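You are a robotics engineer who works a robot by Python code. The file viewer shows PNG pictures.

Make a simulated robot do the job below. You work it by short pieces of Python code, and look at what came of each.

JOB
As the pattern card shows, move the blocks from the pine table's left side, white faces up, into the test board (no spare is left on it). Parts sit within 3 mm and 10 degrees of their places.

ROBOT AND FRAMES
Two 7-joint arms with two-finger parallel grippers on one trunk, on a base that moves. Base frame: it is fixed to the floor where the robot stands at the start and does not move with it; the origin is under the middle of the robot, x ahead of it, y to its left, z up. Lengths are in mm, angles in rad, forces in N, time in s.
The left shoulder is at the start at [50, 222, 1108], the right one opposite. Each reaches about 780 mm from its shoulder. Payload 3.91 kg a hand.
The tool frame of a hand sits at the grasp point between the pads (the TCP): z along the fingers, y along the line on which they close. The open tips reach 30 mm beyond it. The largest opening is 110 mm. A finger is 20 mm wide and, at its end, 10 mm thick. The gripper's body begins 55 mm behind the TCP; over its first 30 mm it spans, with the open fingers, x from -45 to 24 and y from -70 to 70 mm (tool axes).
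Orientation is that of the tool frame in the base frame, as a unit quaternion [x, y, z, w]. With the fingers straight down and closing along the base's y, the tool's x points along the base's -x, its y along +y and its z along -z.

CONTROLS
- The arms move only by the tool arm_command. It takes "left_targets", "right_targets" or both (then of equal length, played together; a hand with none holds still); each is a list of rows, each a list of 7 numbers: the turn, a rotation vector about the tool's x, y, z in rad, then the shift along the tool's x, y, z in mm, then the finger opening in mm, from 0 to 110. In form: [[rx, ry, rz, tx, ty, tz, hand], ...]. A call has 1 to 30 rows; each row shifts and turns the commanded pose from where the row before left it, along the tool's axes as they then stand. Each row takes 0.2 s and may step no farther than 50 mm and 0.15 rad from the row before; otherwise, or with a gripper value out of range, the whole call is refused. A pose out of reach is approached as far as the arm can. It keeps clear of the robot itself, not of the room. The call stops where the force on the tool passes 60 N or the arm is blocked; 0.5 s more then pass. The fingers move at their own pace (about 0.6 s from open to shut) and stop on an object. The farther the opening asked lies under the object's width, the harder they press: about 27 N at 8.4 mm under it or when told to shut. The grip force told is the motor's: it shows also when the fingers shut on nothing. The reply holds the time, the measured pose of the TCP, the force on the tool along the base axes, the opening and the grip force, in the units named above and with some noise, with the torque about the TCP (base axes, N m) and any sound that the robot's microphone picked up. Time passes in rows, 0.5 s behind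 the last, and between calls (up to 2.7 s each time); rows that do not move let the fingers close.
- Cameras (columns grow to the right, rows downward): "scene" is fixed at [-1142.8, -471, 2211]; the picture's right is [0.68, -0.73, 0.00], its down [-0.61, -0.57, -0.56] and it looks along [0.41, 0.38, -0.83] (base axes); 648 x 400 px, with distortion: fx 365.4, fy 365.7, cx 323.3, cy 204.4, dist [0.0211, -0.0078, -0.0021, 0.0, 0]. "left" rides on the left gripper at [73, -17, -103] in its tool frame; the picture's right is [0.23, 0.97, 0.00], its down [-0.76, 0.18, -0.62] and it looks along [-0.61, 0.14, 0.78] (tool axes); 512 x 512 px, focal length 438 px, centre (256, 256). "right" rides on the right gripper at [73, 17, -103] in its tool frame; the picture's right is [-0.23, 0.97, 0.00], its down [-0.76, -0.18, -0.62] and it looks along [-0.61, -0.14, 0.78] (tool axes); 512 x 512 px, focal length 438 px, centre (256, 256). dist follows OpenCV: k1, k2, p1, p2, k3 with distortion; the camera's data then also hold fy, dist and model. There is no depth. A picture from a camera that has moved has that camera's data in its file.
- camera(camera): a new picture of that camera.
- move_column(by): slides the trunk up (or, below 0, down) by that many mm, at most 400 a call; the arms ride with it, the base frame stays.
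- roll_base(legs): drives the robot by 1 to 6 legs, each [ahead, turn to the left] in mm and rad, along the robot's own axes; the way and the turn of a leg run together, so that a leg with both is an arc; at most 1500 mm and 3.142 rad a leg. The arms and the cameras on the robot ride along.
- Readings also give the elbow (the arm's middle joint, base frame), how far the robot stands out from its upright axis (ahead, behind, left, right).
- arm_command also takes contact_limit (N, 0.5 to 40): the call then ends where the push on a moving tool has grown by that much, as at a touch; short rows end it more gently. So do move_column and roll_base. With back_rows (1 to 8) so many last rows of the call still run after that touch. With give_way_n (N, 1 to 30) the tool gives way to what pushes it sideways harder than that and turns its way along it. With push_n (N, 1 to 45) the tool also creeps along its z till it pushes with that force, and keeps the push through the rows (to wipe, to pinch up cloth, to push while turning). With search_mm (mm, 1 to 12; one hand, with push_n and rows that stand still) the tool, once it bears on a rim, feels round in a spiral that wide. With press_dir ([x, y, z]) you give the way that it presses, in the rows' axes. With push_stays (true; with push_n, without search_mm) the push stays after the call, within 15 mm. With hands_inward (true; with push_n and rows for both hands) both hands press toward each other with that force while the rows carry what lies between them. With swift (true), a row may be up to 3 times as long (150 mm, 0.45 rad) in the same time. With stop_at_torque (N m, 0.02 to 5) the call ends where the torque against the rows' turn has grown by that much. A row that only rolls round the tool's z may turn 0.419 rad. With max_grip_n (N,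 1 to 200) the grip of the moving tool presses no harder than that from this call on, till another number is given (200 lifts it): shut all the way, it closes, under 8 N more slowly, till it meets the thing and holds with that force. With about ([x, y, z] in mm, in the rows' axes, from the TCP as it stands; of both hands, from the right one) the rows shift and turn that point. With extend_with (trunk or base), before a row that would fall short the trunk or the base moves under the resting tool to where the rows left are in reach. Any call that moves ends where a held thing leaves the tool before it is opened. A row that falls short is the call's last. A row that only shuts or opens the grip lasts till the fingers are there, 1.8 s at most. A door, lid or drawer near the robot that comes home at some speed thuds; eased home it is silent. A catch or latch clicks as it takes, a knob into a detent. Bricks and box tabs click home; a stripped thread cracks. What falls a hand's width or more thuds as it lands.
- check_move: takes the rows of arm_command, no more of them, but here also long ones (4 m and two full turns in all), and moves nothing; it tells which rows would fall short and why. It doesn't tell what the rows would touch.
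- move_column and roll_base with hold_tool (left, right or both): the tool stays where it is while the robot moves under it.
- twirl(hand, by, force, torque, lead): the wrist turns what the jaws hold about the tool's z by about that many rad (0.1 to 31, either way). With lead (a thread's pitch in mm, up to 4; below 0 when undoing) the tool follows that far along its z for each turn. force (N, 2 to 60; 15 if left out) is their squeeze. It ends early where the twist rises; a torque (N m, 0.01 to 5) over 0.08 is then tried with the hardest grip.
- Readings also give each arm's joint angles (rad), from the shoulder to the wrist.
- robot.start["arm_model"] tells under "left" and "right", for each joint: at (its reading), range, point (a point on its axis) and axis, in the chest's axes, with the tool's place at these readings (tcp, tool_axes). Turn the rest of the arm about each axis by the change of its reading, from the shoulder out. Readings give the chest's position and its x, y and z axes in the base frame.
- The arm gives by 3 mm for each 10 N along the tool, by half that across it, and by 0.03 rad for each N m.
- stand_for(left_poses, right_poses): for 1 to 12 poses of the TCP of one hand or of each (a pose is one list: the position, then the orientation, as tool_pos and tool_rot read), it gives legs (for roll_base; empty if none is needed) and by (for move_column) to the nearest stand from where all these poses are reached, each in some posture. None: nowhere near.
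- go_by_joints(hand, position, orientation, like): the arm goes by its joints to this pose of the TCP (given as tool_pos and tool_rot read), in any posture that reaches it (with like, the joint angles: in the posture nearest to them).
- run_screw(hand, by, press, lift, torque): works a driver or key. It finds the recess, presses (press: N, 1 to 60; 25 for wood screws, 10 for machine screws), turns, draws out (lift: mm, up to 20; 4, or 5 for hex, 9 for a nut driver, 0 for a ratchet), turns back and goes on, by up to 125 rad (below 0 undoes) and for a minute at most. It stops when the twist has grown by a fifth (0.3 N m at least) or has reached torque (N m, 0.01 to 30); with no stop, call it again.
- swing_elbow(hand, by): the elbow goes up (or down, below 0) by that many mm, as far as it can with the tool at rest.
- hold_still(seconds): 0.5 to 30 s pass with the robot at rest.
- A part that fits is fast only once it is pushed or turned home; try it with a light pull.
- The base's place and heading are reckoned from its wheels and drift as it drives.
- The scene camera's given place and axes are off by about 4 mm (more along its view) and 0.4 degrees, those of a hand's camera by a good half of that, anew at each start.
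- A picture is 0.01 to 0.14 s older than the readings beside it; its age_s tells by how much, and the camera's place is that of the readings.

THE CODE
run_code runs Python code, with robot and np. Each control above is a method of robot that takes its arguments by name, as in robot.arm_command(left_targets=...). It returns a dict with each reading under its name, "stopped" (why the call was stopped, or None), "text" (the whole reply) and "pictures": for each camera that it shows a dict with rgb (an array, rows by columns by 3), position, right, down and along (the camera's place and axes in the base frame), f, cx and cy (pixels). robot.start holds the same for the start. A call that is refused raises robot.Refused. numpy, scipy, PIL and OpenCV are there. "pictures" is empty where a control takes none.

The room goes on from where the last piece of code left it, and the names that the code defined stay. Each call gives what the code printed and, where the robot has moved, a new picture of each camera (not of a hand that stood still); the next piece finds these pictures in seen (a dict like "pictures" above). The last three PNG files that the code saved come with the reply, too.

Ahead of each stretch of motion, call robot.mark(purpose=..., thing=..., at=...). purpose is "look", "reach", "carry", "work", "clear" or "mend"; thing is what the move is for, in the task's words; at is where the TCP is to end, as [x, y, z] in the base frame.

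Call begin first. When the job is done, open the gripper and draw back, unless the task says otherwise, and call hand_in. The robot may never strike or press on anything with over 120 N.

Request:
begin()

```text
The code runs in /workdir/runs/start0.
t: 0.0
left_tool_pos: [485.4, 132.7, 1044.5]
left_tool_rot: [0.0, 1.0, 0.0, 0.0]
left_wrist_force: [0.3, 0.8, -0.3]
left_ft_torque: [-0.02, 0.0, -0.01]
left_width: 109.8
left_finger_force: 0.0
left_joint angles: [1.815, 0.522, -1.511, 1.466, -1.375, 1.772, -2.171]
left_elbow: [310.3, 353.0, 1175.1]
right_tool_pos: [375.3, -245.2, 1050.6]
right_tool_rot: [0.0, 1.0, 0.0, 0.0]
right_wrist_force: [-0.7, -0.1, 0.6]
right_ft_torque: [-0.01, 0.02, 0.04]
right_width: 110.1
right_finger_force: 0.1
right_joint angles: [-0.398, 2.393, 0.548, 1.993, -0.876, 1.288, -2.429]
right_elbow: [155.7, -421.3, 1308.2]
trunk travel left (down, up): [-350.0, 132.0]
robot x, y, heading: [2.6, -0.2, 0.005]
stands out: [532.0, 293.0, 417.0, 491.0]
chest position: [0.9, 0.2, 1106.4]
chest axes: [[1.0, 0.0, 0.0], [0.0, 1.0, 0.0], [0.0, 0.0, 1.0]]
at 0 s; pictures: scene, right, left
```

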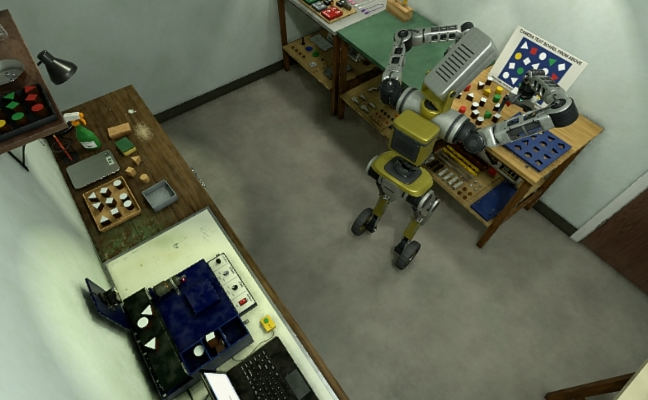

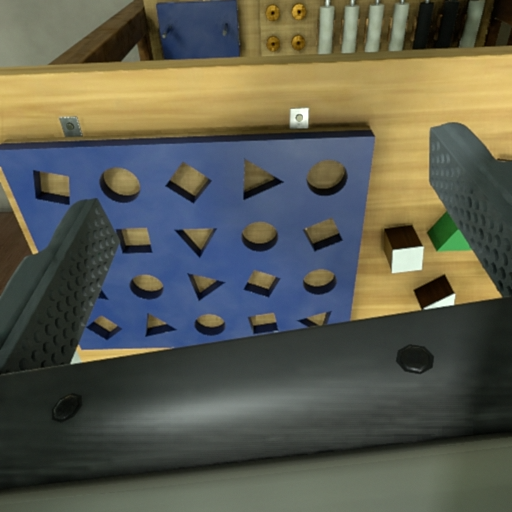

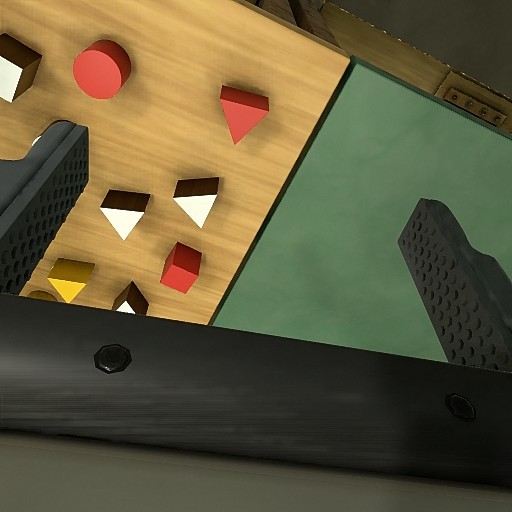

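```python
from PIL import Image
import cv2, json
S=robot.start
print(S.keys())
for k,v in S['pictures'].items():
    print(k,{a:(b if a!='rgb' else b.shape) for a,b in v.items()})
print(S['arm_model'])
def up(rgb,box=None,s=4,name='a.png'):
    im=Image.fromarray(np.asarray(rgb).astype(np.uint8))
    if box: im=im.crop(box)
    im=im.resize((int(im.width*s),int(im.height*s)),Image.BICUBIC); im.save(name)
up(S['pictures']['scene']['rgb'],(430,10,620,200),6,'a.png')
up(S['pictures']['scene']['rgb'],(485,20,595,110),10,'b.png')
up(S['pictures']['scene']['rgb'],(0,60,240,300),5,'c.png')
```

```text
dict_keys(['stopped', 'text', 't', 'left_tool_pos', 'left_tool_rot', 'left_wrist_force', 'left_ft_torque', 'left_width', 'left_finger_force', 'left_joint angles', 'left_elbow', 'right_tool_pos', 'right_tool_rot', 'right_wrist_force', 'right_ft_torque', 'right_width', 'right_finger_force', 'right_joint angles', 'right_elbow', 'trunk travel left (down, up)', 'robot x, y, heading', 'stands out', 'chest position', 'chest axes', 'pictures', 'arm_model'])
scene {'position': array([-1142.8,  -471. ,  2211. ]), 'right': array([ 0.6806, -0.7326,  0.    ]), 'down': array([-0.6094, -0.5662, -0.555 ]), 'along': array([ 0.4066,  0.3777, -0.8319]), 'f': 365.4, 'cx': 323.3, 'cy': 204.4, 'fy': 365.7, 'dist': array([ 0.0211, -0.0078, -0.0021,  0.    ,  0.    ]), 'model': 'radial', 'age_s': 0.031, 'rgb': (400, 648, 3)}
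right {'position': array([ 301. , -229.7, 1152.6]), 'right': array([ 2.277e-01,  9.737e-01, -3.000e-04]), 'down': array([ 0.7621, -0.178 ,  0.6225]), 'along': array([ 0.6061, -0.1419, -0.7826]), 'f': 437.7, 'cx': 256.0, 'cy': 256.0, 'age_s': 0.039, 'rgb': (512, 512, 3)}
left {'position': array([ 413.1,  116.8, 1147.8]), 'right': array([-0.2294,  0.9733, -0.001 ]), 'down': array([0.7611, 0.1801, 0.6232]), 'along': array([ 0.6067,  0.1422, -0.7821]), 'f': 437.7, 'cx': 256.0, 'cy': 256.0, 'age_s': 0.048, 'rgb': (512, 512, 3)}
{'left': {'at': [1.81567, 0.5222, -1.5118, 1.46573, -1.37549, 1.77099, -2.17119], 'range': [[-1.15192, 2.96706], [-0.40143, 2.56563], [-2.56563, 2.56563], [0.03491, 2.51327], [-2.86234, 2.86234], [-2.00713, 2.00713], [-3.00197, 3.00197]], 'point': [[50.0, 157.8, 0.0], [50.0, 222.2, 0.0], [125.1, 266.8, 18.8], [309.6, 353.4, 66.1], [376.4, 290.6, 88.2], [485.0, 132.4, 127.2], [485.0, 132.4, 72.2]], 'axis': [[0.0, -1.0, 0.0], [-0.2424, 0.0, 0.9702], [-0.8409, -0.4988, -0.2101], [0.2705, -0.0511, -0.9614], [-0.5543, 0.8082, -0.1989], [0.8246, 0.5656, 0.0], [0.0, 0.0, 1.0]], 'slides': [False, False, False, False, False, False, False], 'tcp': [485.0, 132.4, -62.8], 'tool_axes': [[-1.0, -0.0008, 0.0], [-0.0008, 1.0, 0.0], [0.0, 0.0, -1.0]]}, 'right': {'at': [-0.39759, 2.39267, 0.54891, 1.99229, -0.87563, 1.28805, -2.4302], 'range': [[-1.15192, 2.96706], [-0.40143, 2.56563], [-2.56563, 2.56563], [0.03491, 2.51327], [-2.86234, 2.86234], [-2.00713, 2.00713], [-3.00197, 3.00197]], 'point': [[50.0, -157.8, 0.0], [50.0, -222.2, 0.0], [75.3, -283.0, 60.3], [152.9, -417.2, 200.9], [232.6, -368.7, 187.5], [375.0, -245.9, 132.9], [375.0, -245.9, 77.9]], 'axis': [[0.0, -1.0, 0.0], [-0.922, 0.0, 0.3872], [0.2836, -0.6808, 0.6753], [-0.2561, 0.6249, 0.7375], [0.7272, 0.6272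, -0.2789], [-0.6531, 0.7573, 0.0002], [0.0, 0.0002, -1.0]], 'slides': [False, False, False, False, False, False, False], 'tcp': [375.0, -245.8, -57.1], 'tool_axes': [[-1.0, -0.0003, 0.0], [-0.0003, 1.0, 0.0002], [0.0, 0.0002, -1.0]]}}
at 0 s; pictures: a.png, b.png, c.png
```

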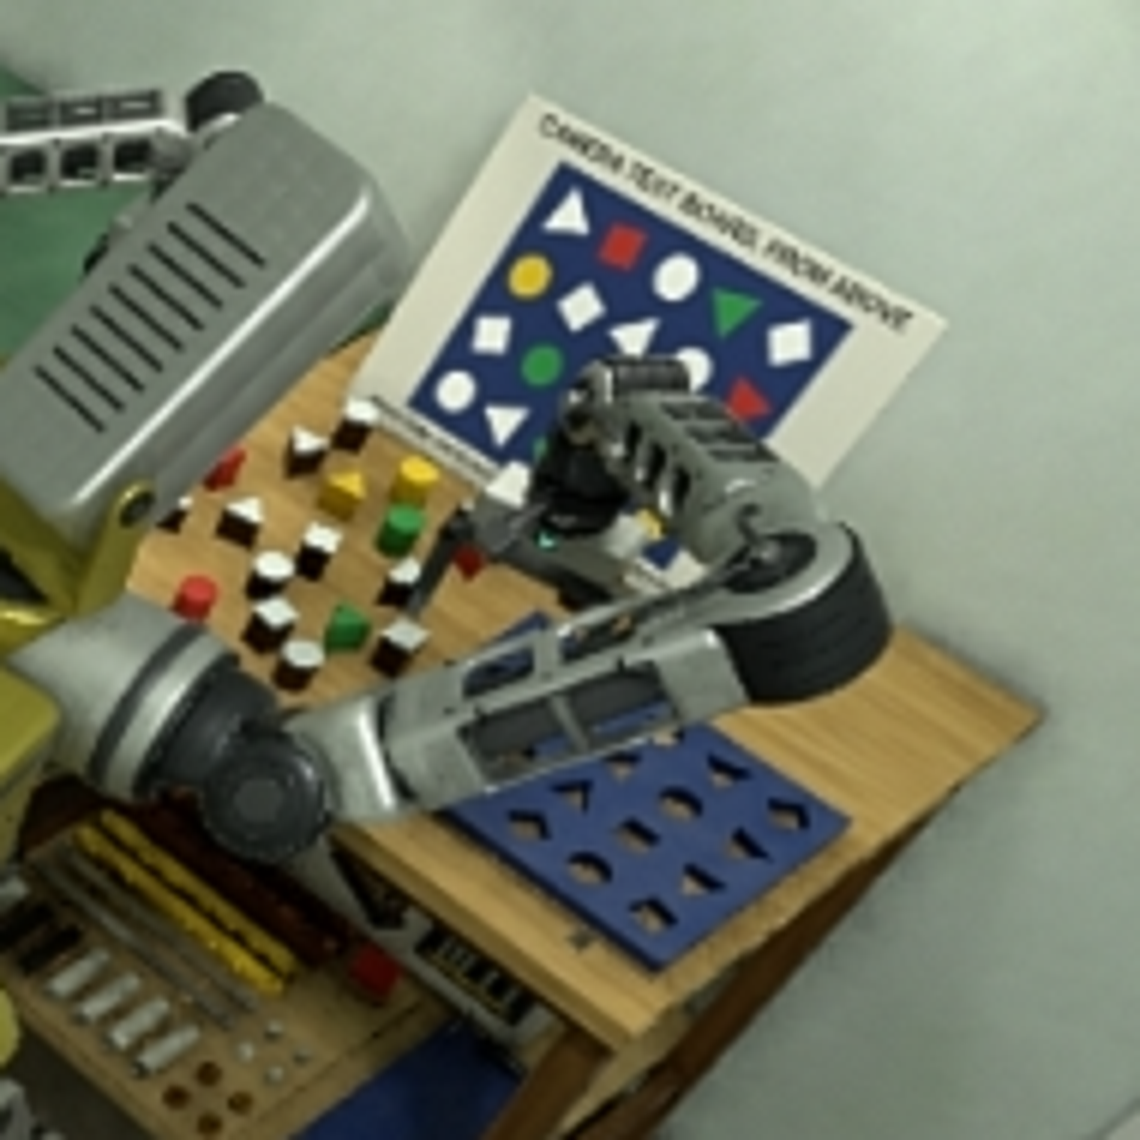

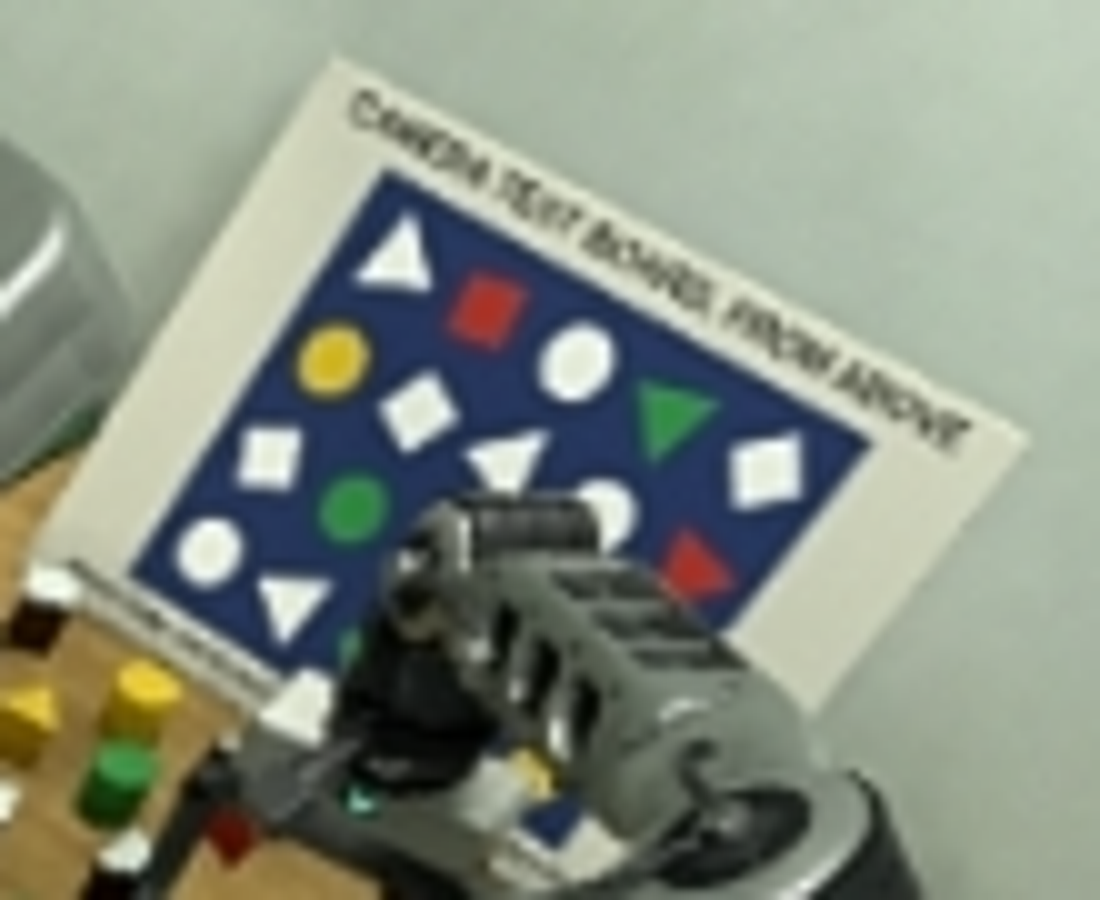

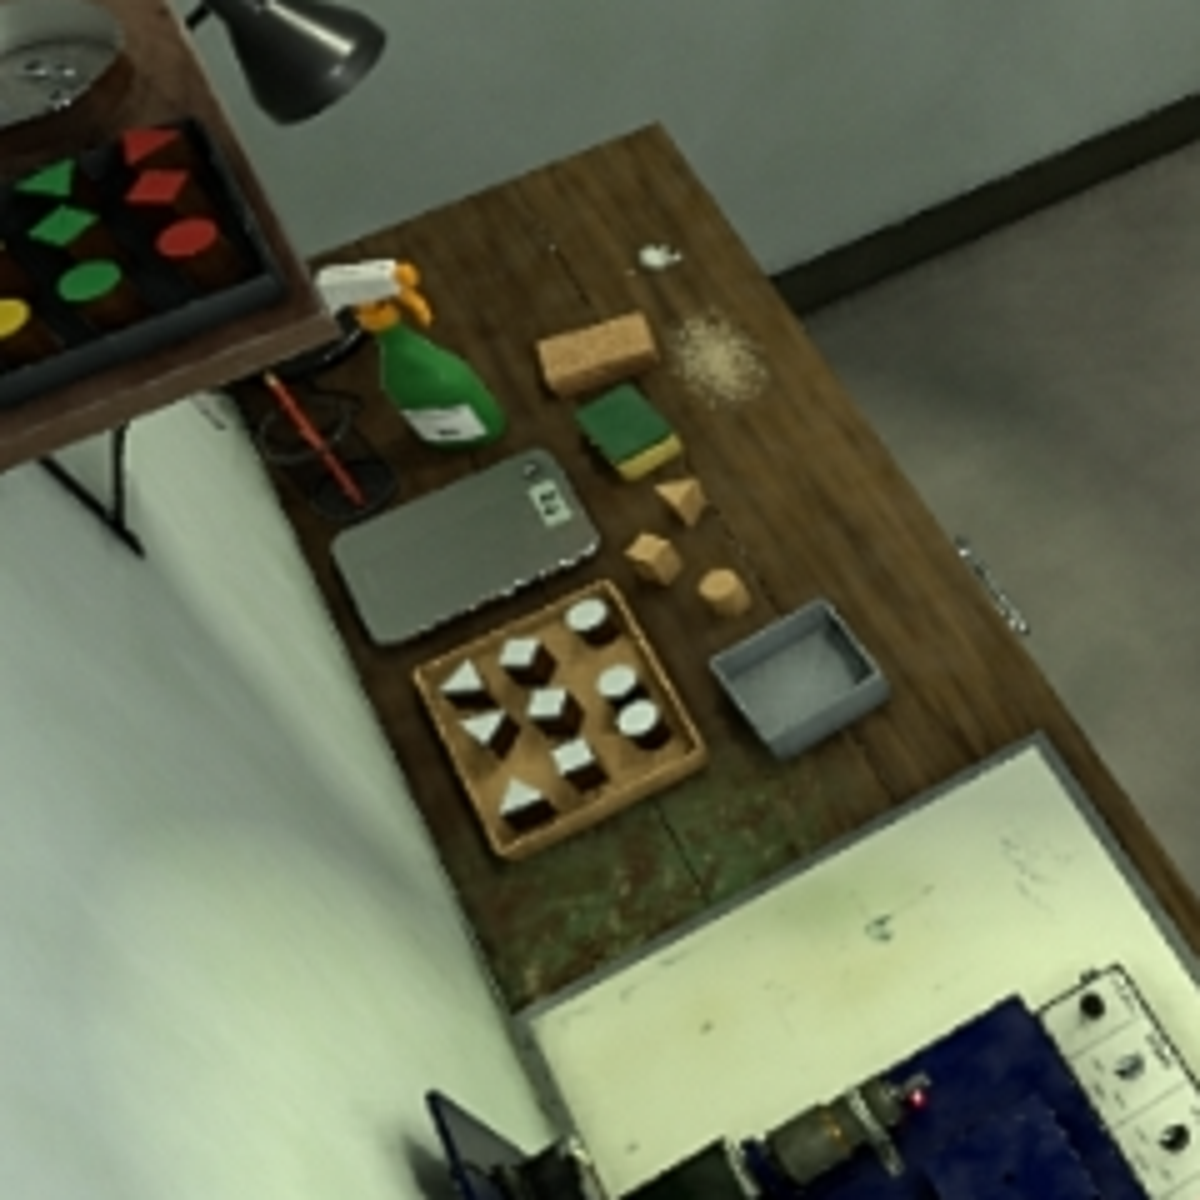

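```python
up(S['pictures']['right']['rgb'],(0,0,512,400),2.5,'a.png')
up(S['pictures']['left']['rgb'],(0,0,400,350),3,'b.png')
up(S['pictures']['scene']['rgb'],(440,60,590,190),8,'c.png')
```

```text
at 0 s; pictures: a.png, b.png, c.png
```

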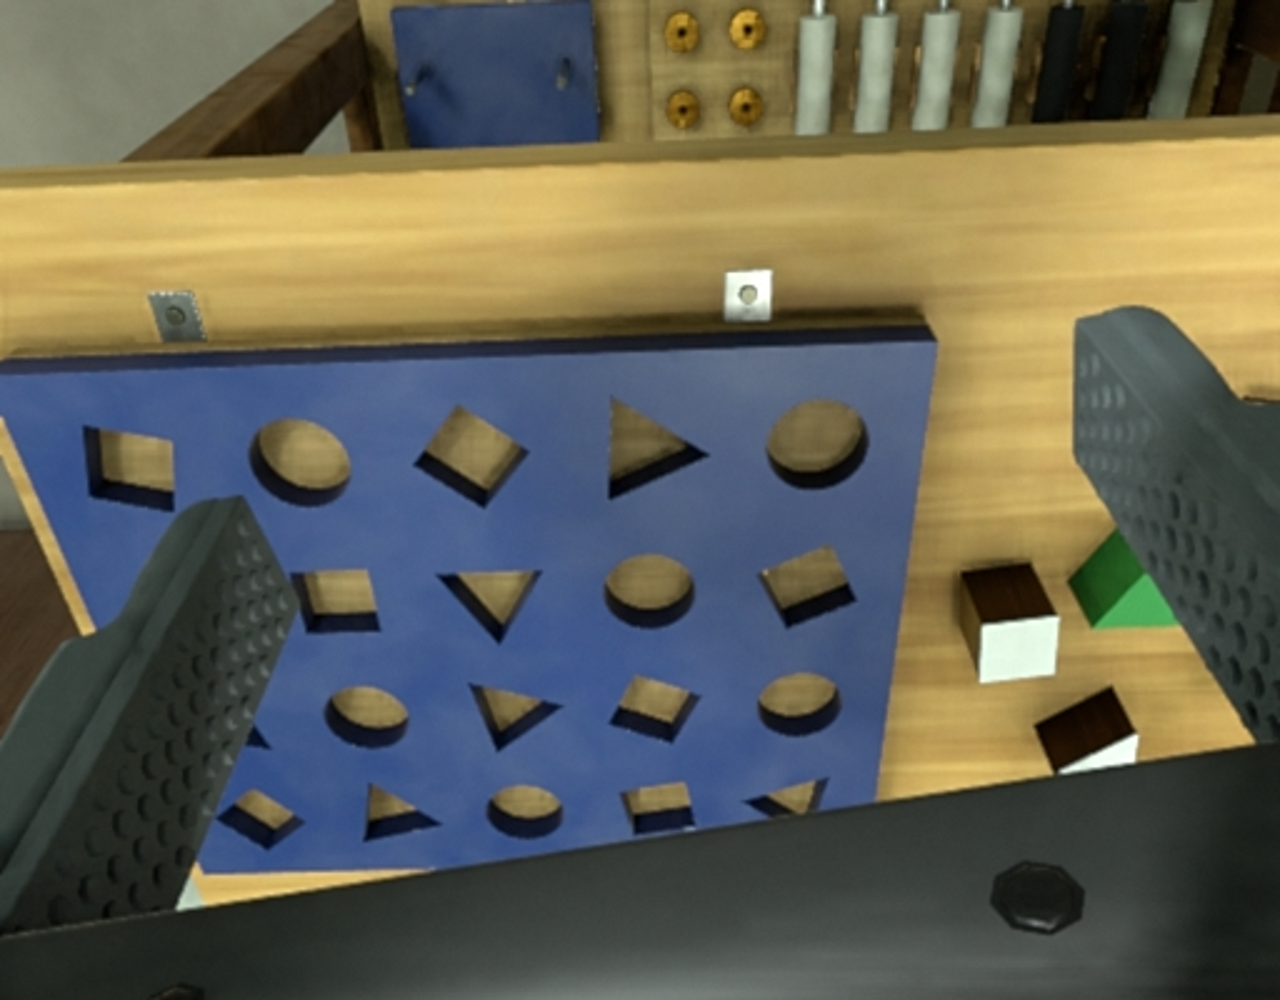

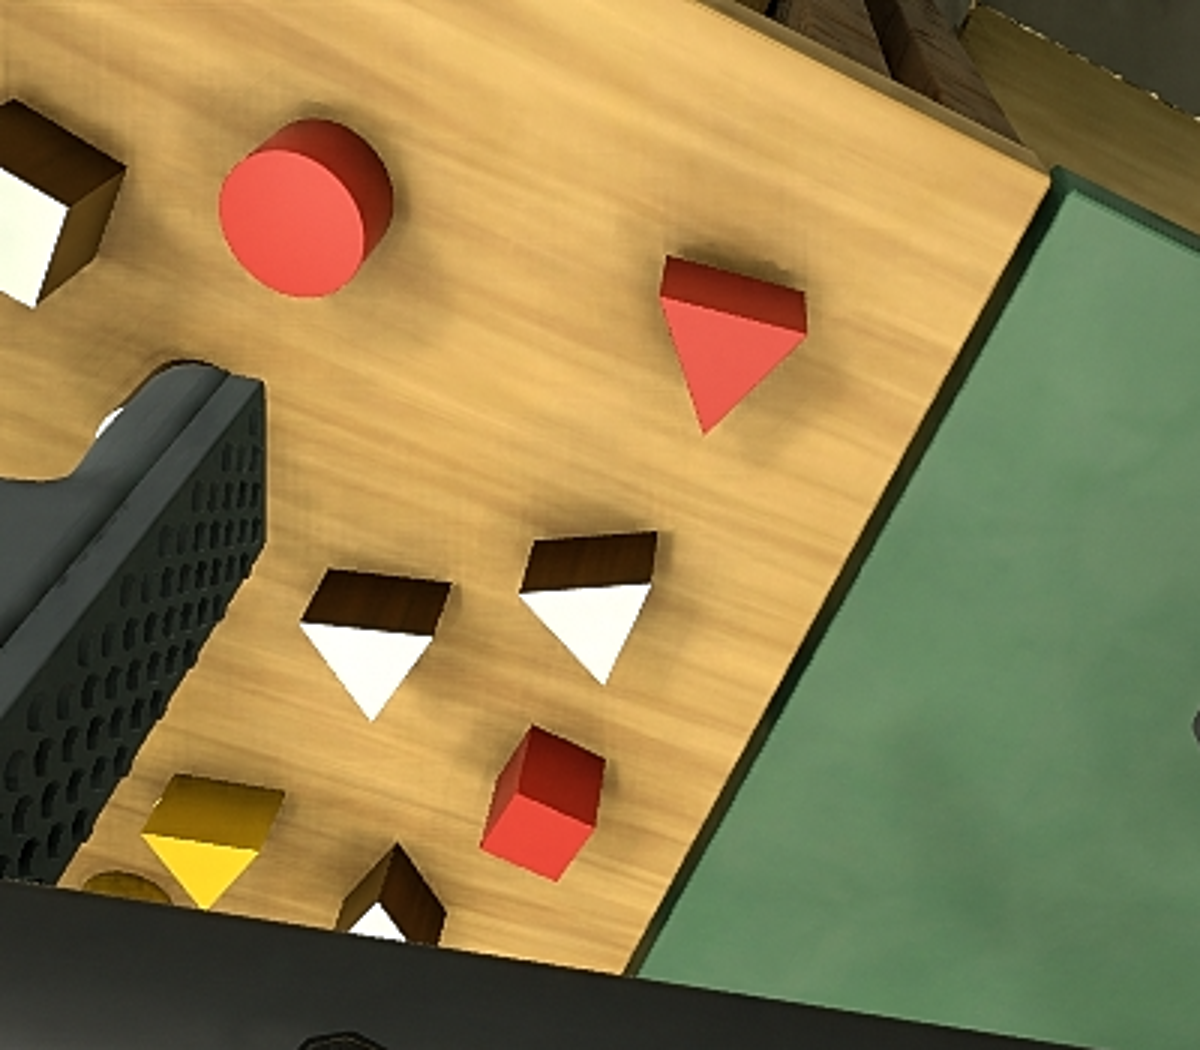

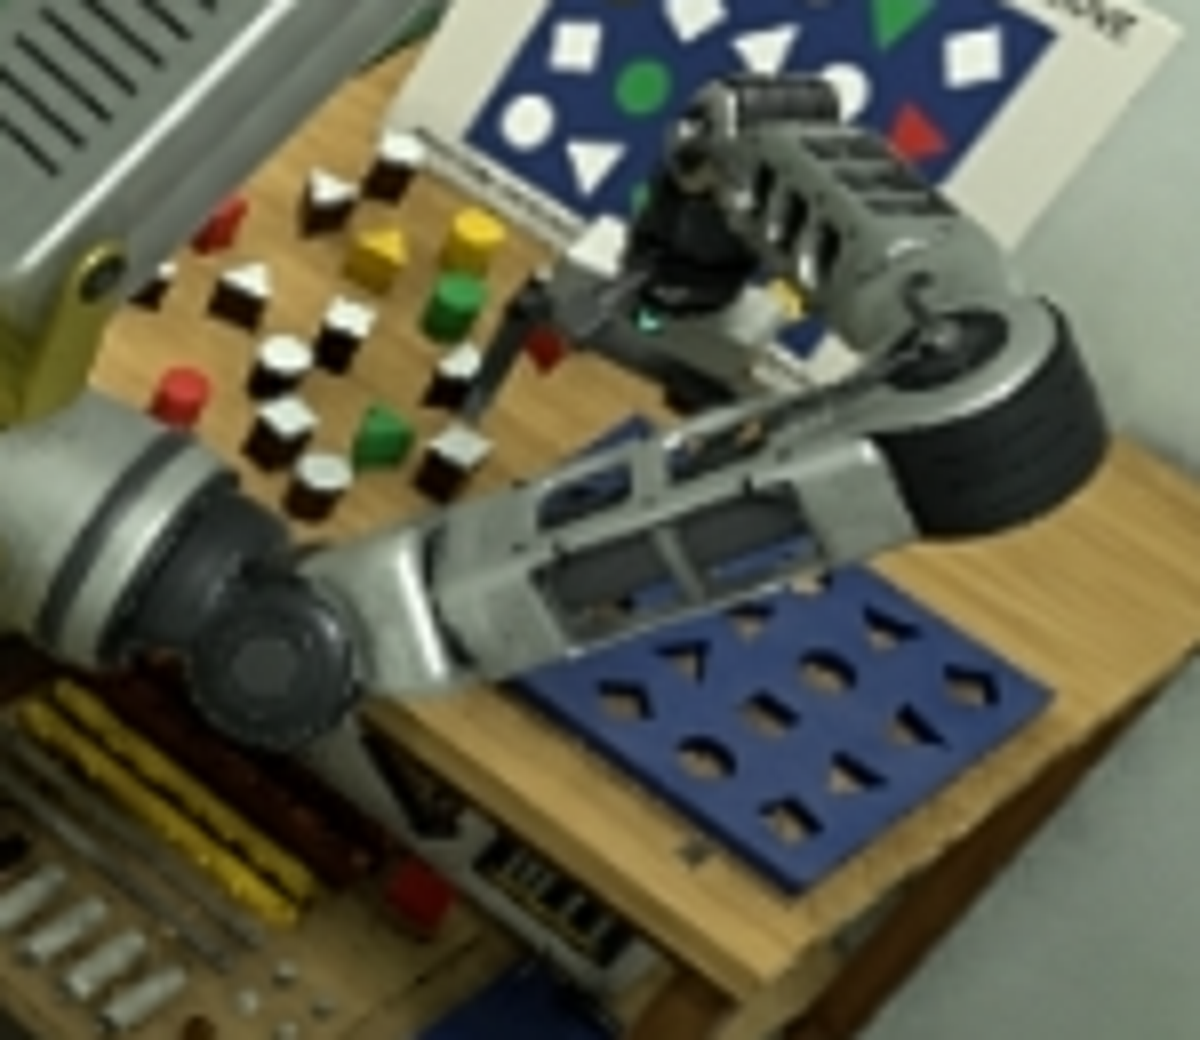

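```python
from scipy.spatial.transform import Rotation as Rot
def ray(c,uv):
    uv=np.asarray(uv,float)
    if 'dist' in c:
        K=np.array([[c['f'],0,c['cx']],[0,c.get('fy',c['f']),c['cy']],[0,0,1.]])
        p=cv2.undistortPoints(uv.reshape(-1,1,2),K,np.asarray(c['dist'],float)).reshape(-1,2)
    else:
        p=(uv.reshape(-1,2)-[c['cx'],c['cy']])/c['f']
    d=p[:,:1]*np.asarray(c['right'])+p[:,1:]*np.asarray(c['down'])+np.asarray(c['along'])
    d/=np.linalg.norm(d,axis=1,keepdims=True)
    return d.reshape(uv.shape[:-1]+(3,))
def onz(c,uv,z):
    d=ray(c,uv); o=np.asarray(c['position'])
    return o+d*((z-o[2])/d[...,2:3])
def proj(c,P):
    P=np.asarray(P,float); q=P-np.asarray(c['position'])
    x=q@np.asarray(c['right']); y=q@np.asarray(c['down']); z=q@np.asarray(c['along'])
    x=x/z;y=y/z
    if 'dist' in c:
        k1,k2,p1,p2,k3=c['dist']; r2=x*x+y*y; m=1+k1*r2+k2*r2*r2+k3*r2**3
        x,y=x*m+2*p1*x*y+p2*(r2+2*x*x), y*m+p1*(r2+2*y*y)+2*p2*x*y
    return np.stack([c['cx']+c['f']*x,c['cy']+c.get('fy',c['f'])*y],-1)
def tri(obs):
    A=np.zeros((3,3));b=np.zeros(3)
    for c,uv in obs:
        d=ray(c,uv);M=np.eye(3)-np.outer(d,d);A+=M;b+=M@np.asarray(c['position'])
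    P=np.linalg.solve(A,b)
    return P,[np.round(proj(c,P)-np.asarray(uv),1) for c,uv in obs]
sc,rc,lc=[S['pictures'][k] for k in('scene','right','left')]
def s8(u,v): return (440+u/8-.5,60+v/8-.5)
def r25(u,v): return (u/2.5-.5,v/2.5-.5)
def l3(u,v): return (u/3-.5,v/3-.5)
print(tri([(sc,s8(1055,692)),(rc,r25(203,872))]))
print(tri([(sc,s8(795,880)),(rc,r25(-10,374))]))
print(tri([(sc,s8(693,852)),(rc,r25(176,316))]))
print(tri([(sc,s8(457,445)),(rc,r25(1017,650))]))
print(tri([(sc,s8(182,385)),(lc,l3(292,222))]))
print(tri([(sc,s8(250,280)),(lc,l3(368,660))]))
print(tri([(sc,s8(382,243)),(lc,l3(201,863))]))
```

```text
(array([ 645.49242144, -519.53926547,  822.63090762]), [array([-0.3,  0.3]), array([-0.1,  1.3])])
(array([ 400.88418496, -469.47807368,  818.55399239]), [array([ 0.6, -0.2]), array([ 1.5, -2.7])])
(array([ 404.01953576, -413.30143173,  795.75307279]), [array([ 0.4, -0.1]), array([ 1.4, -1.9])])
(array([ 593.97790789, -141.6746038 ,  824.37609614]), [array([1. , 0.9]), array([ 7.9, -0.1])])
(array([526.25298823,  30.80968477, 824.78901276]), [array([ 0.7, -0.1]), array([ 4.3, -2.6])])
(array([646.39726428,  52.6554494 , 828.39298426]), [array([ 0.3, -0.1]), array([ 1.4, -1.3])])
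(array([737.1381488 ,   3.31636633, 832.59173181]), [array([ 0.1, -0.1]), array([ 0.4, -0.7])])
at 0 s; pictures: none, as the robot has not moved
```

```python
def ortho(c,z,xr=(300,950),yr=(-600,250),s=1.4,grid=50,name=None,interp=cv2.INTER_CUBIC):
    xs=np.arange(xr[1],xr[0],-1/s); ys=np.arange(yr[1],yr[0],-1/s)
    X,Y=np.meshgrid(xs,ys,indexing='ij')
    uv=proj(c,np.stack([X,Y,np.full_like(X,z)],-1)).astype(np.float32)
    im=cv2.remap(np.ascontiguousarray(c['rgb']).astype(np.uint8),uv[...,0],uv[...,1],interp)
    if grid:
        for x in range(int(np.ceil(xr[0]/grid))*grid,int(xr[1])+1,grid):
            r=int((xr[1]-x)*s); cv2.line(im,(0,r),(8,r),(0,255,255),1); cv2.putText(im,str(x),(10,r+4),0,0.4,(0,255,255),1)
            for y in range(int(np.ceil(yr[0]/grid))*grid,int(yr[1])+1,grid):
                cc=int((yr[1]-y)*s); cv2.circle(im,(cc,r),1,(0,255,255),-1)
        for y in range(int(np.ceil(yr[0]/grid))*grid,int(yr[1])+1,grid):
            cc=int((yr[1]-y)*s); cv2.putText(im,str(y),(cc-12,12),0,0.4,(0,255,255),1)
    if name: Image.fromarray(im).save(name)
    return im
ortho(sc,828,name='a.png');ortho(rc,815,name='b.png');ortho(lc,828,name='c.png');
```

```text
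at 0 s; pictures: a.png, b.png, c.png
```

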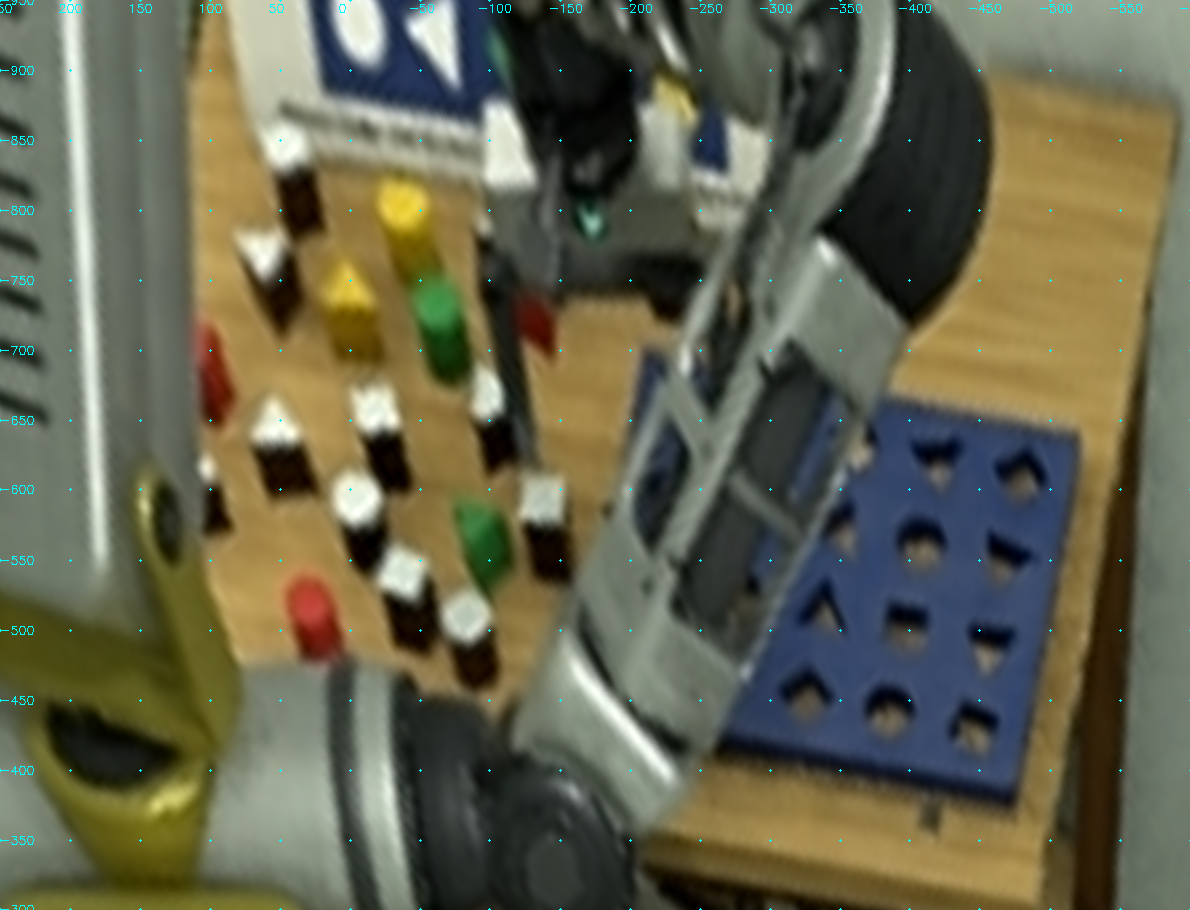

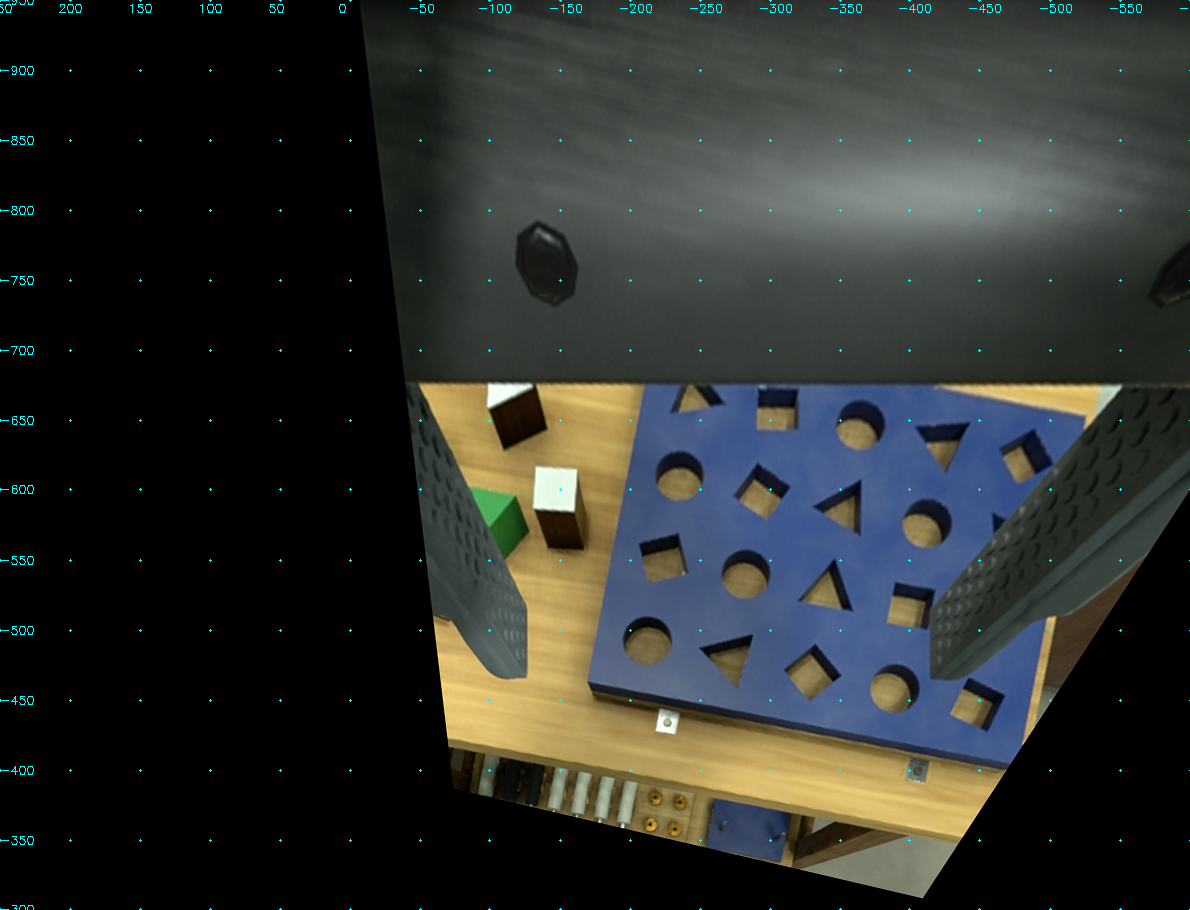

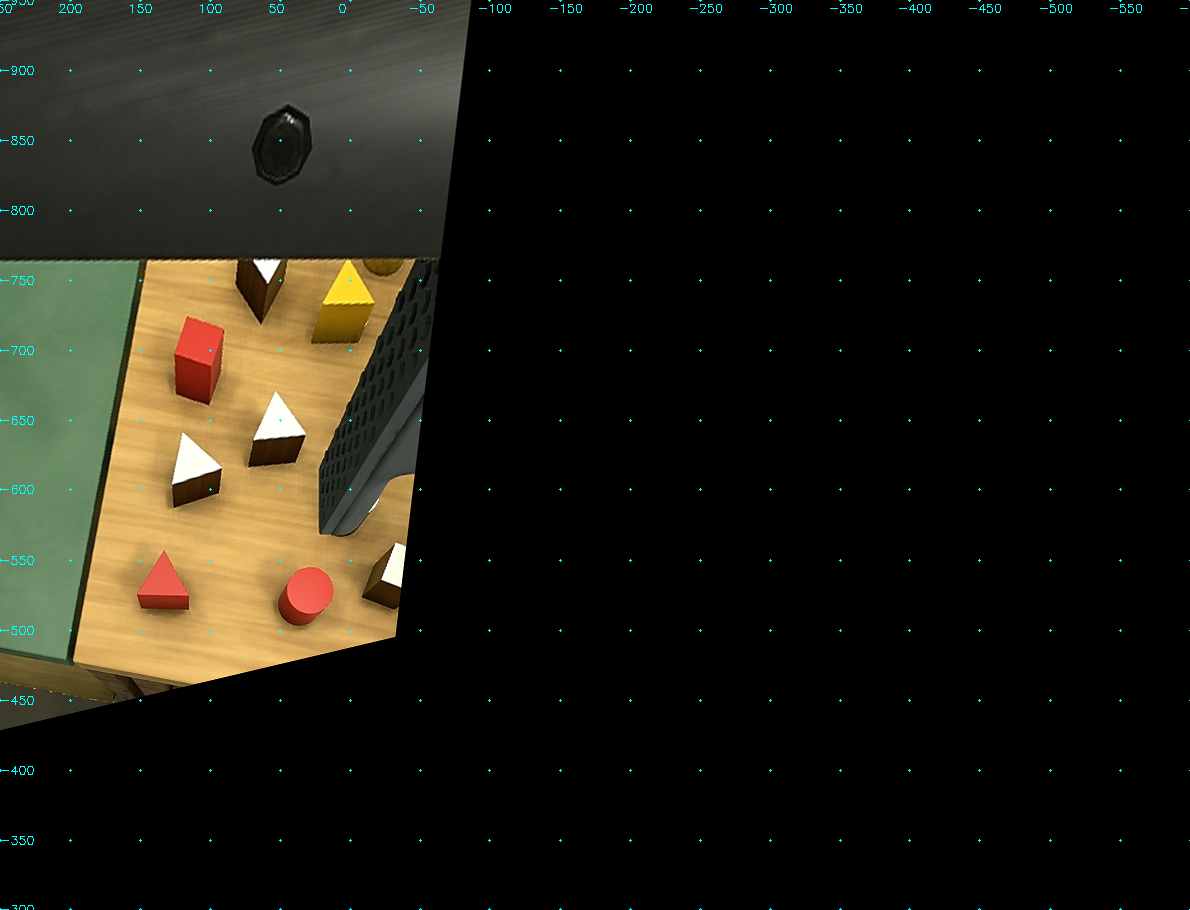

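```python
up(sc['rgb'],(320,0,620,290),4,'a.png')
im=np.array(Image.fromarray(sc['rgb']).crop((320,0,620,290)).resize((1200,1160),Image.BICUBIC))
def pp(P): 
    uv=proj(sc,P); return tuple(np.round((uv+.5-[320,0])*4).astype(int).tolist())
for z in (0,400,600,800):
    pts=[pp([x,y,z]) for x,y in((150,200),(150,-200),(-150,-200),(-150,200))]
    cv2.polylines(im,[np.array(pts)],True,(255,z//4,0),1)
cv2.line(im,pp([0,0,0]),pp([0,0,1100]),(0,255,255),1)
Image.fromarray(im).save('b.png')
def quat(yaw,tilt=0):
    return (Rot.from_euler('z',yaw)*Rot.from_quat([0,1,0,0])).as_quat().tolist()
poses=[[845,45,850]+quat(0),[533,133,850]+quat(0),[445,-450,850]+quat(0),[620,-485,850]+quat(0),[490,-210,900]+quat(0),[770,60,850]+quat(0),[510,-85,850]+quat(0)]
r=robot.stand_for(right_poses=poses); print({k:v for k,v in r.items() if k!='pictures'})
r=robot.stand_for(left_poses=poses); print({k:v for k,v in r.items() if k!='pictures'})
```

```text
{'stopped': None, 'text': 'legs: None\nby: None', 'legs': None, 'by': None}
{'stopped': None, 'text': 'legs: None\nby: None', 'legs': None, 'by': None}
at 0 s; pictures: scene, a.png, b.png
```

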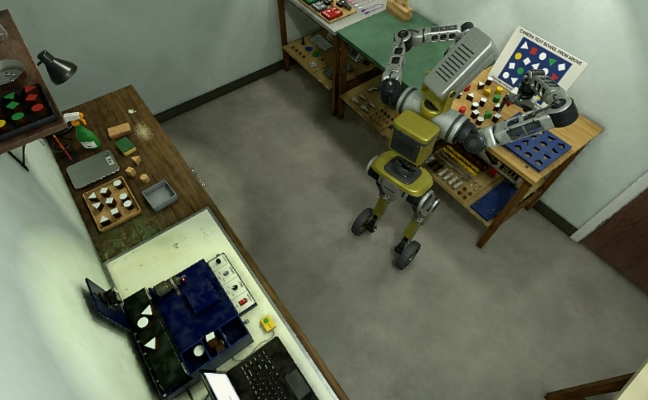

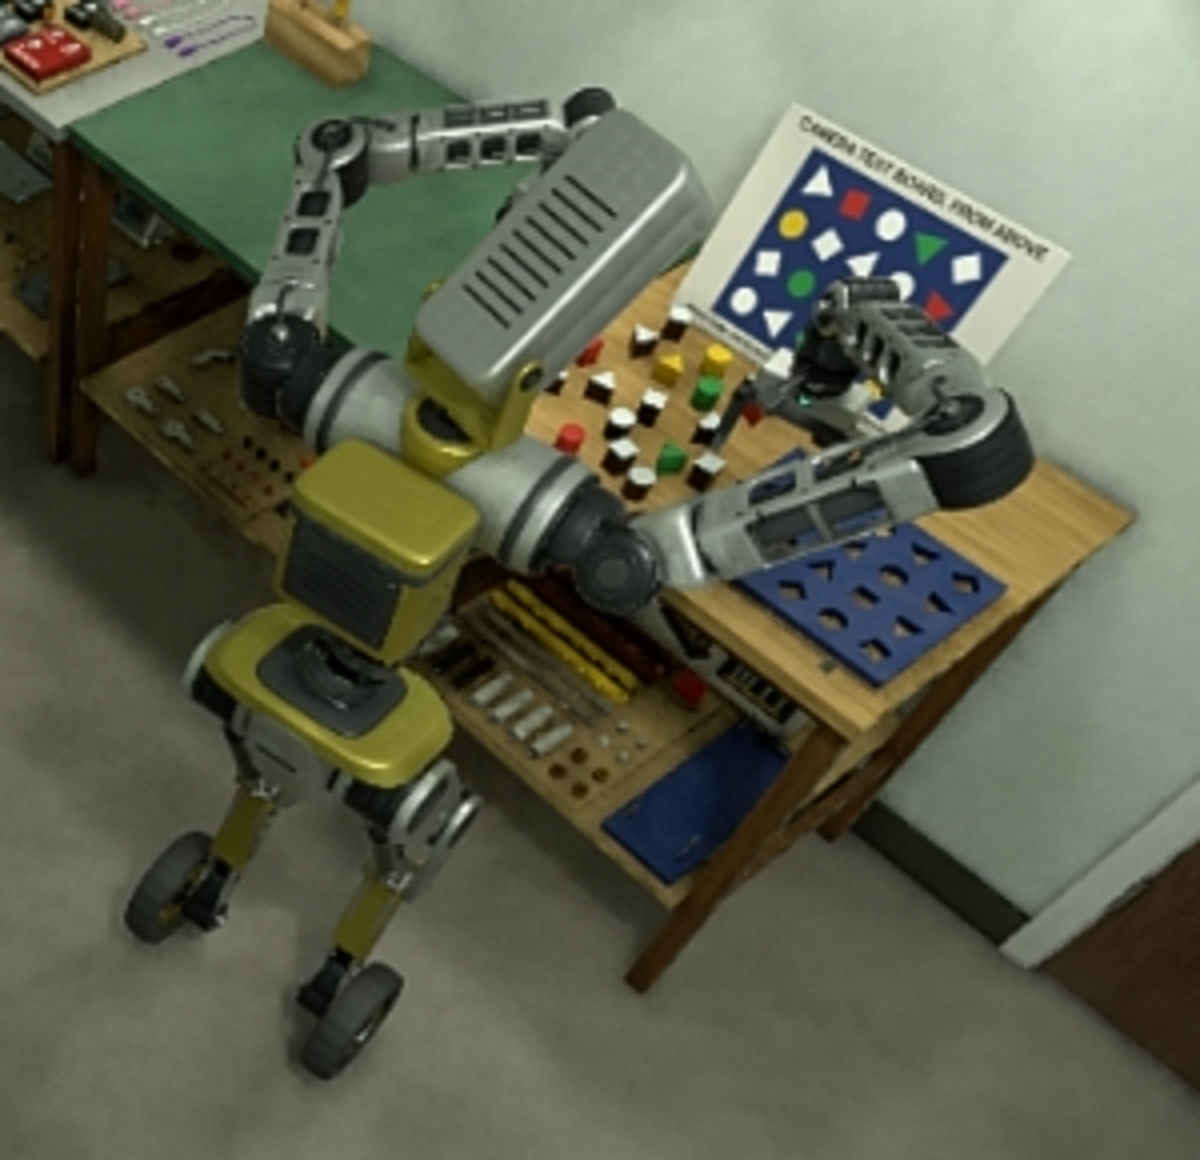

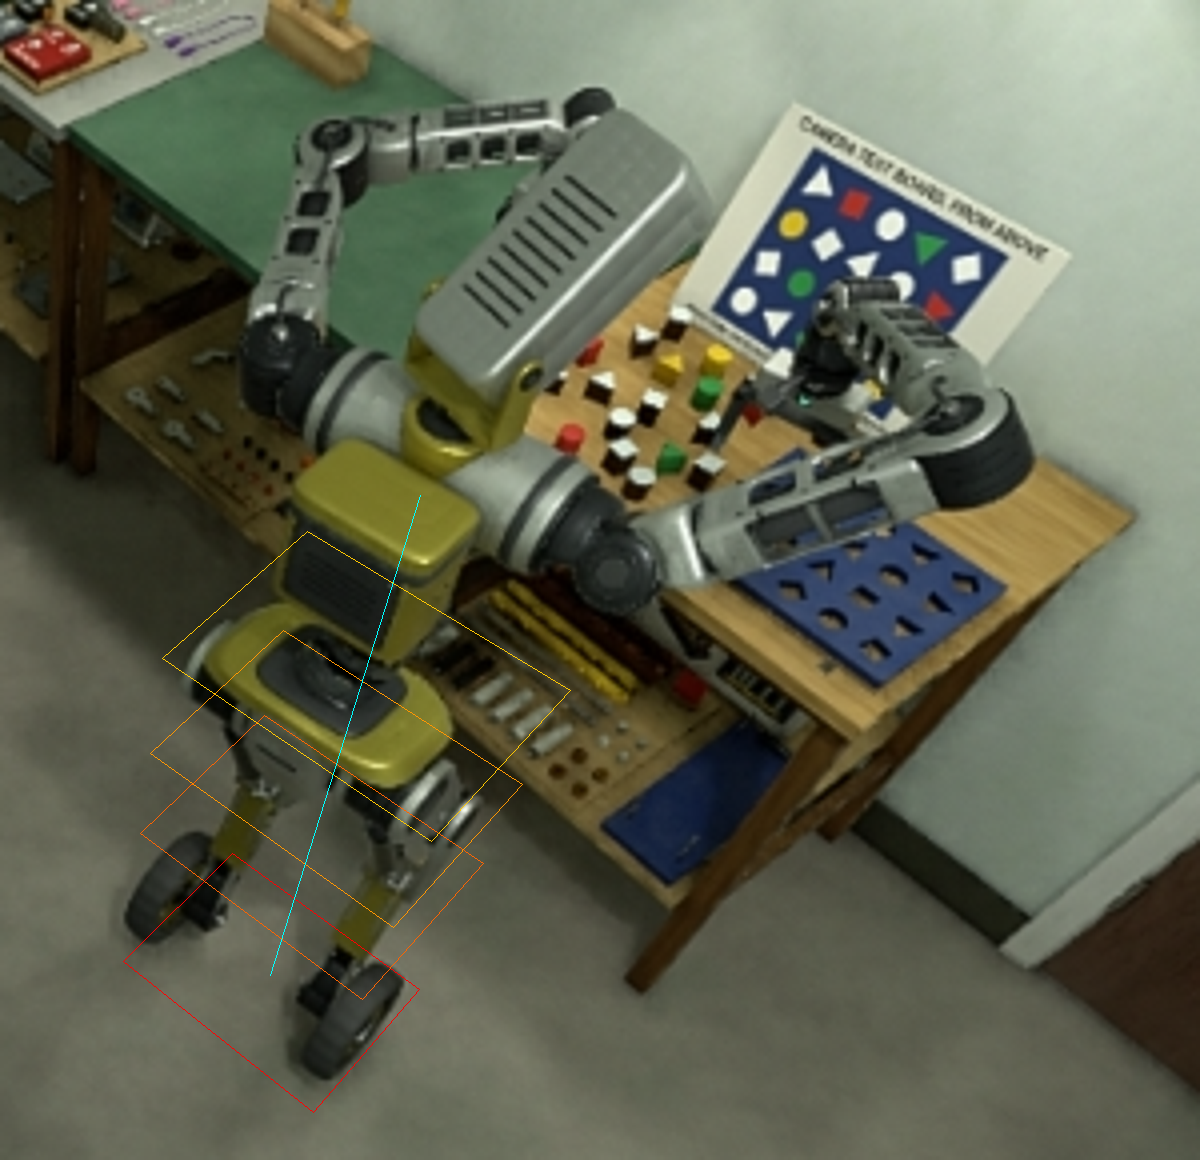

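```python
def s4(u,v): return (320+u/4-.5,v/4-.5)
def ony(c,uv,y):
    d=ray(c,uv); o=np.asarray(c['position']); return o+d*((y-o[1])/d[1])
for n,uv,y in(('knee front',(478,800),-200),('knee',(455,820),-220),('hip',(420,810),-240),('wheel',(372,1022),-240),('head front',(700,185),-60),('hip cover front',(450,715),-170)):
    print(n,ony(sc,s4(*uv),y).round())
print('leg foot',onz(sc,s4(640,990),0).round())
for z in (200,250,300,350,400): print(z,onz(sc,s4(668,905),z).round(),onz(sc,s4(420,672),z).round(),onz(sc,s4(82,380),z).round())
print(tri([(sc,s4(562,771)),(rc,r25(746,29))]))
print(tri([(sc,s4(600,775)),(rc,r25(681,108))]))
print('table corner',onz(sc,s4(862,732),800).round())
for ps in ([[845,45,850]],[[770,60,850]],[[805,-40,850]],[[707,107,850]],[[707,107,850],[445,-450,850]],[[805,-40,850],[445,-450,850]],[[845,45,850],[620,-485,850]]):
    for h in('right','left'):
        r=robot.stand_for(**{h+'_poses':[p+quat(0) for p in ps]}); print(ps,h,r['legs'],r['by'])
```

```text
knee front [ -32. -200.  757.]
knee [-169. -220.  884.]
hip [-369. -240. 1140.]
wheel [-208. -240.  472.]
head front [ 299.  -60. 1341.]
hip cover front [-164. -170. 1022.]
leg foot [ 400. -472.    0.]
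200 [ 425. -428.  200.] [557. 131. 200.] [ 730. 1081.  200.]
250 [ 386. -429.  250.] [515. 116. 250.] [ 684. 1043.  250.]
300 [ 347. -430.  300.] [472. 101. 300.] [ 637. 1004.  300.]
350 [ 308. -431.  350.] [430.  86. 350.] [591. 965. 350.]
400 [ 269. -432.  400.] [388.  71. 400.] [544. 927. 400.]
(array([ 451.19271116, -187.26781072,  305.76180094]), [array([0.6, 0.3]), array([ 2.5, -1.1])])
(array([ 489.46517385, -238.00479297,  302.47207409]), [array([1.1, 0.5]), array([ 3.8, -2. ])])
table corner [ 330. -490.  800.]
[[845, 45, 850]] right [[0.0, 0.464], [167.7, 0.0], [0.0, 0.583]] 0.0
[[845, 45, 850]] left [[0.0, 0.464], [167.7, 0.0], [0.0, -1.511]] 0.0
[[770, 60, 850]] right [[0.0, 0.983], [270.4, 0.0], [0.0, -0.459]] 0.0
[[770, 60, 850]] left [[0.0, 0.464], [167.7, 0.0], [0.0, -1.511]] 0.0
[[805, -40, 850]] right [[0.0, 0.464], [167.7, 0.0], [0.0, 0.583]] 0.0
[[805, -40, 850]] left [[0.0, 0.464], [167.7, 0.0], [0.0, -1.511]] 0.0
[[707, 107, 850]] right [[0.0, 0.983], [270.4, 0.0], [0.0, -0.721]] 0.0
[[707, 107, 850]] left [[0.0, 0.464], [167.7, 0.0], [0.0, -0.988]] 0.0
[[707, 107, 850], [445, -450, 850]] right [[0.0, 0.464], [167.7, 0.0], [0.0, 0.059]] 0.0
[[707, 107, 850], [445, -450, 850]] left [[0.0, -0.785], [106.1, 0.0], [0.0, -0.262]] 0.0
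[[805, -40, 850], [445, -450, 850]] right [[0.0, 0.464], [167.7, 0.0], [0.0, 0.583]] 0.0
[[805, -40, 850], [445, -450, 850]] left [[0.0, -0.785], [106.1, 0.0], [0.0, -0.262]] -100.0
[[845, 45, 850], [620, -485, 850]] right [[0.0, 0.464], [167.7, 0.0], [0.0, 0.583]] -100.0
[[845, 45, 850], [620, -485, 850]] left [[75.0, 0.0], [0.0, -1.571]] -100.0
at 0 s; pictures: scene
```

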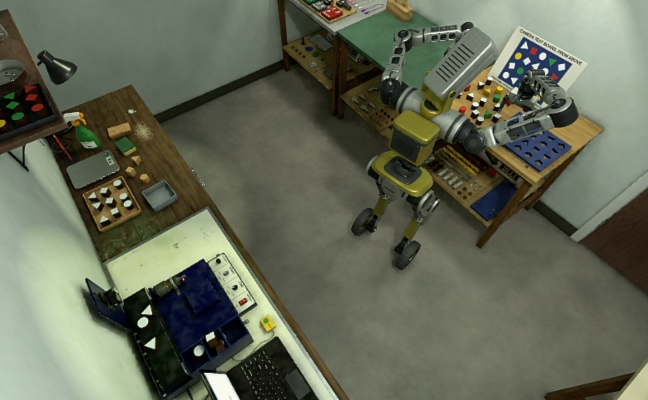

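```python
def snap(cam,n=1):
    cs=[robot.camera(camera=cam) for _ in range(n)]
    ps=[c['pictures'][cam] for c in cs]
    c=dict(ps[-1]); c['rgb']=np.mean([p['rgb'] for p in ps],0).round().astype(np.uint8)
    for k in('position','right','down','along'): c[k]=np.mean([p[k] for p in ps],0)
    c['rs']=[{k:v for k,v in r.items() if k not in('pictures','text')} for r in cs]
    c['poss']=np.array([p['position'] for p in ps])
    return c
rc0=snap('right',4); lc0=snap('left',4); sc0=snap('scene',4)
print(rc0['poss'],[r['right_tool_pos'] for r in rc0['rs']],[r['right_tool_rot'] for r in rc0['rs']],[r['t'] for r in rc0['rs']])
print(lc0['poss'])
ortho(rc0,815,(400,700),(-520,-80),2.6,name='a.png')
ortho(lc0,828,(480,780),(-60,180),3.5,name='b.png')
# card, rectified from its four corners
src=np.float32([[485+383/10-.5,20+168/10-.5],[485+877/10-.5,20+437/10-.5],[430+672/6-.5,10+573/6-.5],[485+128/10-.5,20+575/10-.5]])
dst=np.float32([[200,130],[950,130],[950,730],[200,730]])
H=cv2.getPerspectiveTransform(src,dst)
Image.fromarray(cv2.warpPerspective(sc0['rgb'],H,(1150,900),flags=cv2.INTER_CUBIC)).save('c.png')
```

```text
Traceback (most recent call last):
  File "code7", line 11, in <module>
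    print(rc0['poss'],[r['right_tool_pos'] for r in rc0['rs']],[r['right_tool_rot'] for r in rc0['rs']],[r['t'] for r in rc0['rs']])
                       ~^^^^^^^^^^^^^^^^^^
KeyError: 'right_tool_pos'
at 0 s; pictures: none, as the robot has not moved
```

```python
print(rc0['rs'],rc0['poss'],lc0['poss'])
ortho(rc0,815,(400,700),(-520,-80),2.6,name='a.png')
ortho(lc0,828,(480,780),(-60,180),3.5,name='b.png')
src=np.float32([[485+383/10-.5,20+168/10-.5],[485+877/10-.5,20+437/10-.5],[430+672/6-.5,10+573/6-.5],[485+128/10-.5,20+575/10-.5]])
dst=np.float32([[200,130],[950,130],[950,730],[200,730]])
H=cv2.getPerspectiveTransform(src,dst)
Image.fromarray(cv2.warpPerspective(sc0['rgb'],H,(1150,900),flags=cv2.INTER_CUBIC)).save('c.png')
```

```text
[{'stopped': None, 'taken': ''}, {'stopped': None, 'taken': ''}, {'stopped': None, 'taken': ''}, {'stopped': None, 'taken': ''}] [[ 301.  -229.7 1152.6]
 [ 301.  -229.7 1152.6]
 [ 301.  -229.7 1152.6]
 [ 301.  -229.7 1152.6]] [[ 413.1  116.8 1147.8]
 [ 413.1  116.8 1147.8]
 [ 413.1  116.8 1147.8]
 [ 413.1  116.8 1147.8]]
at 0 s; pictures: a.png, b.png, c.png
```

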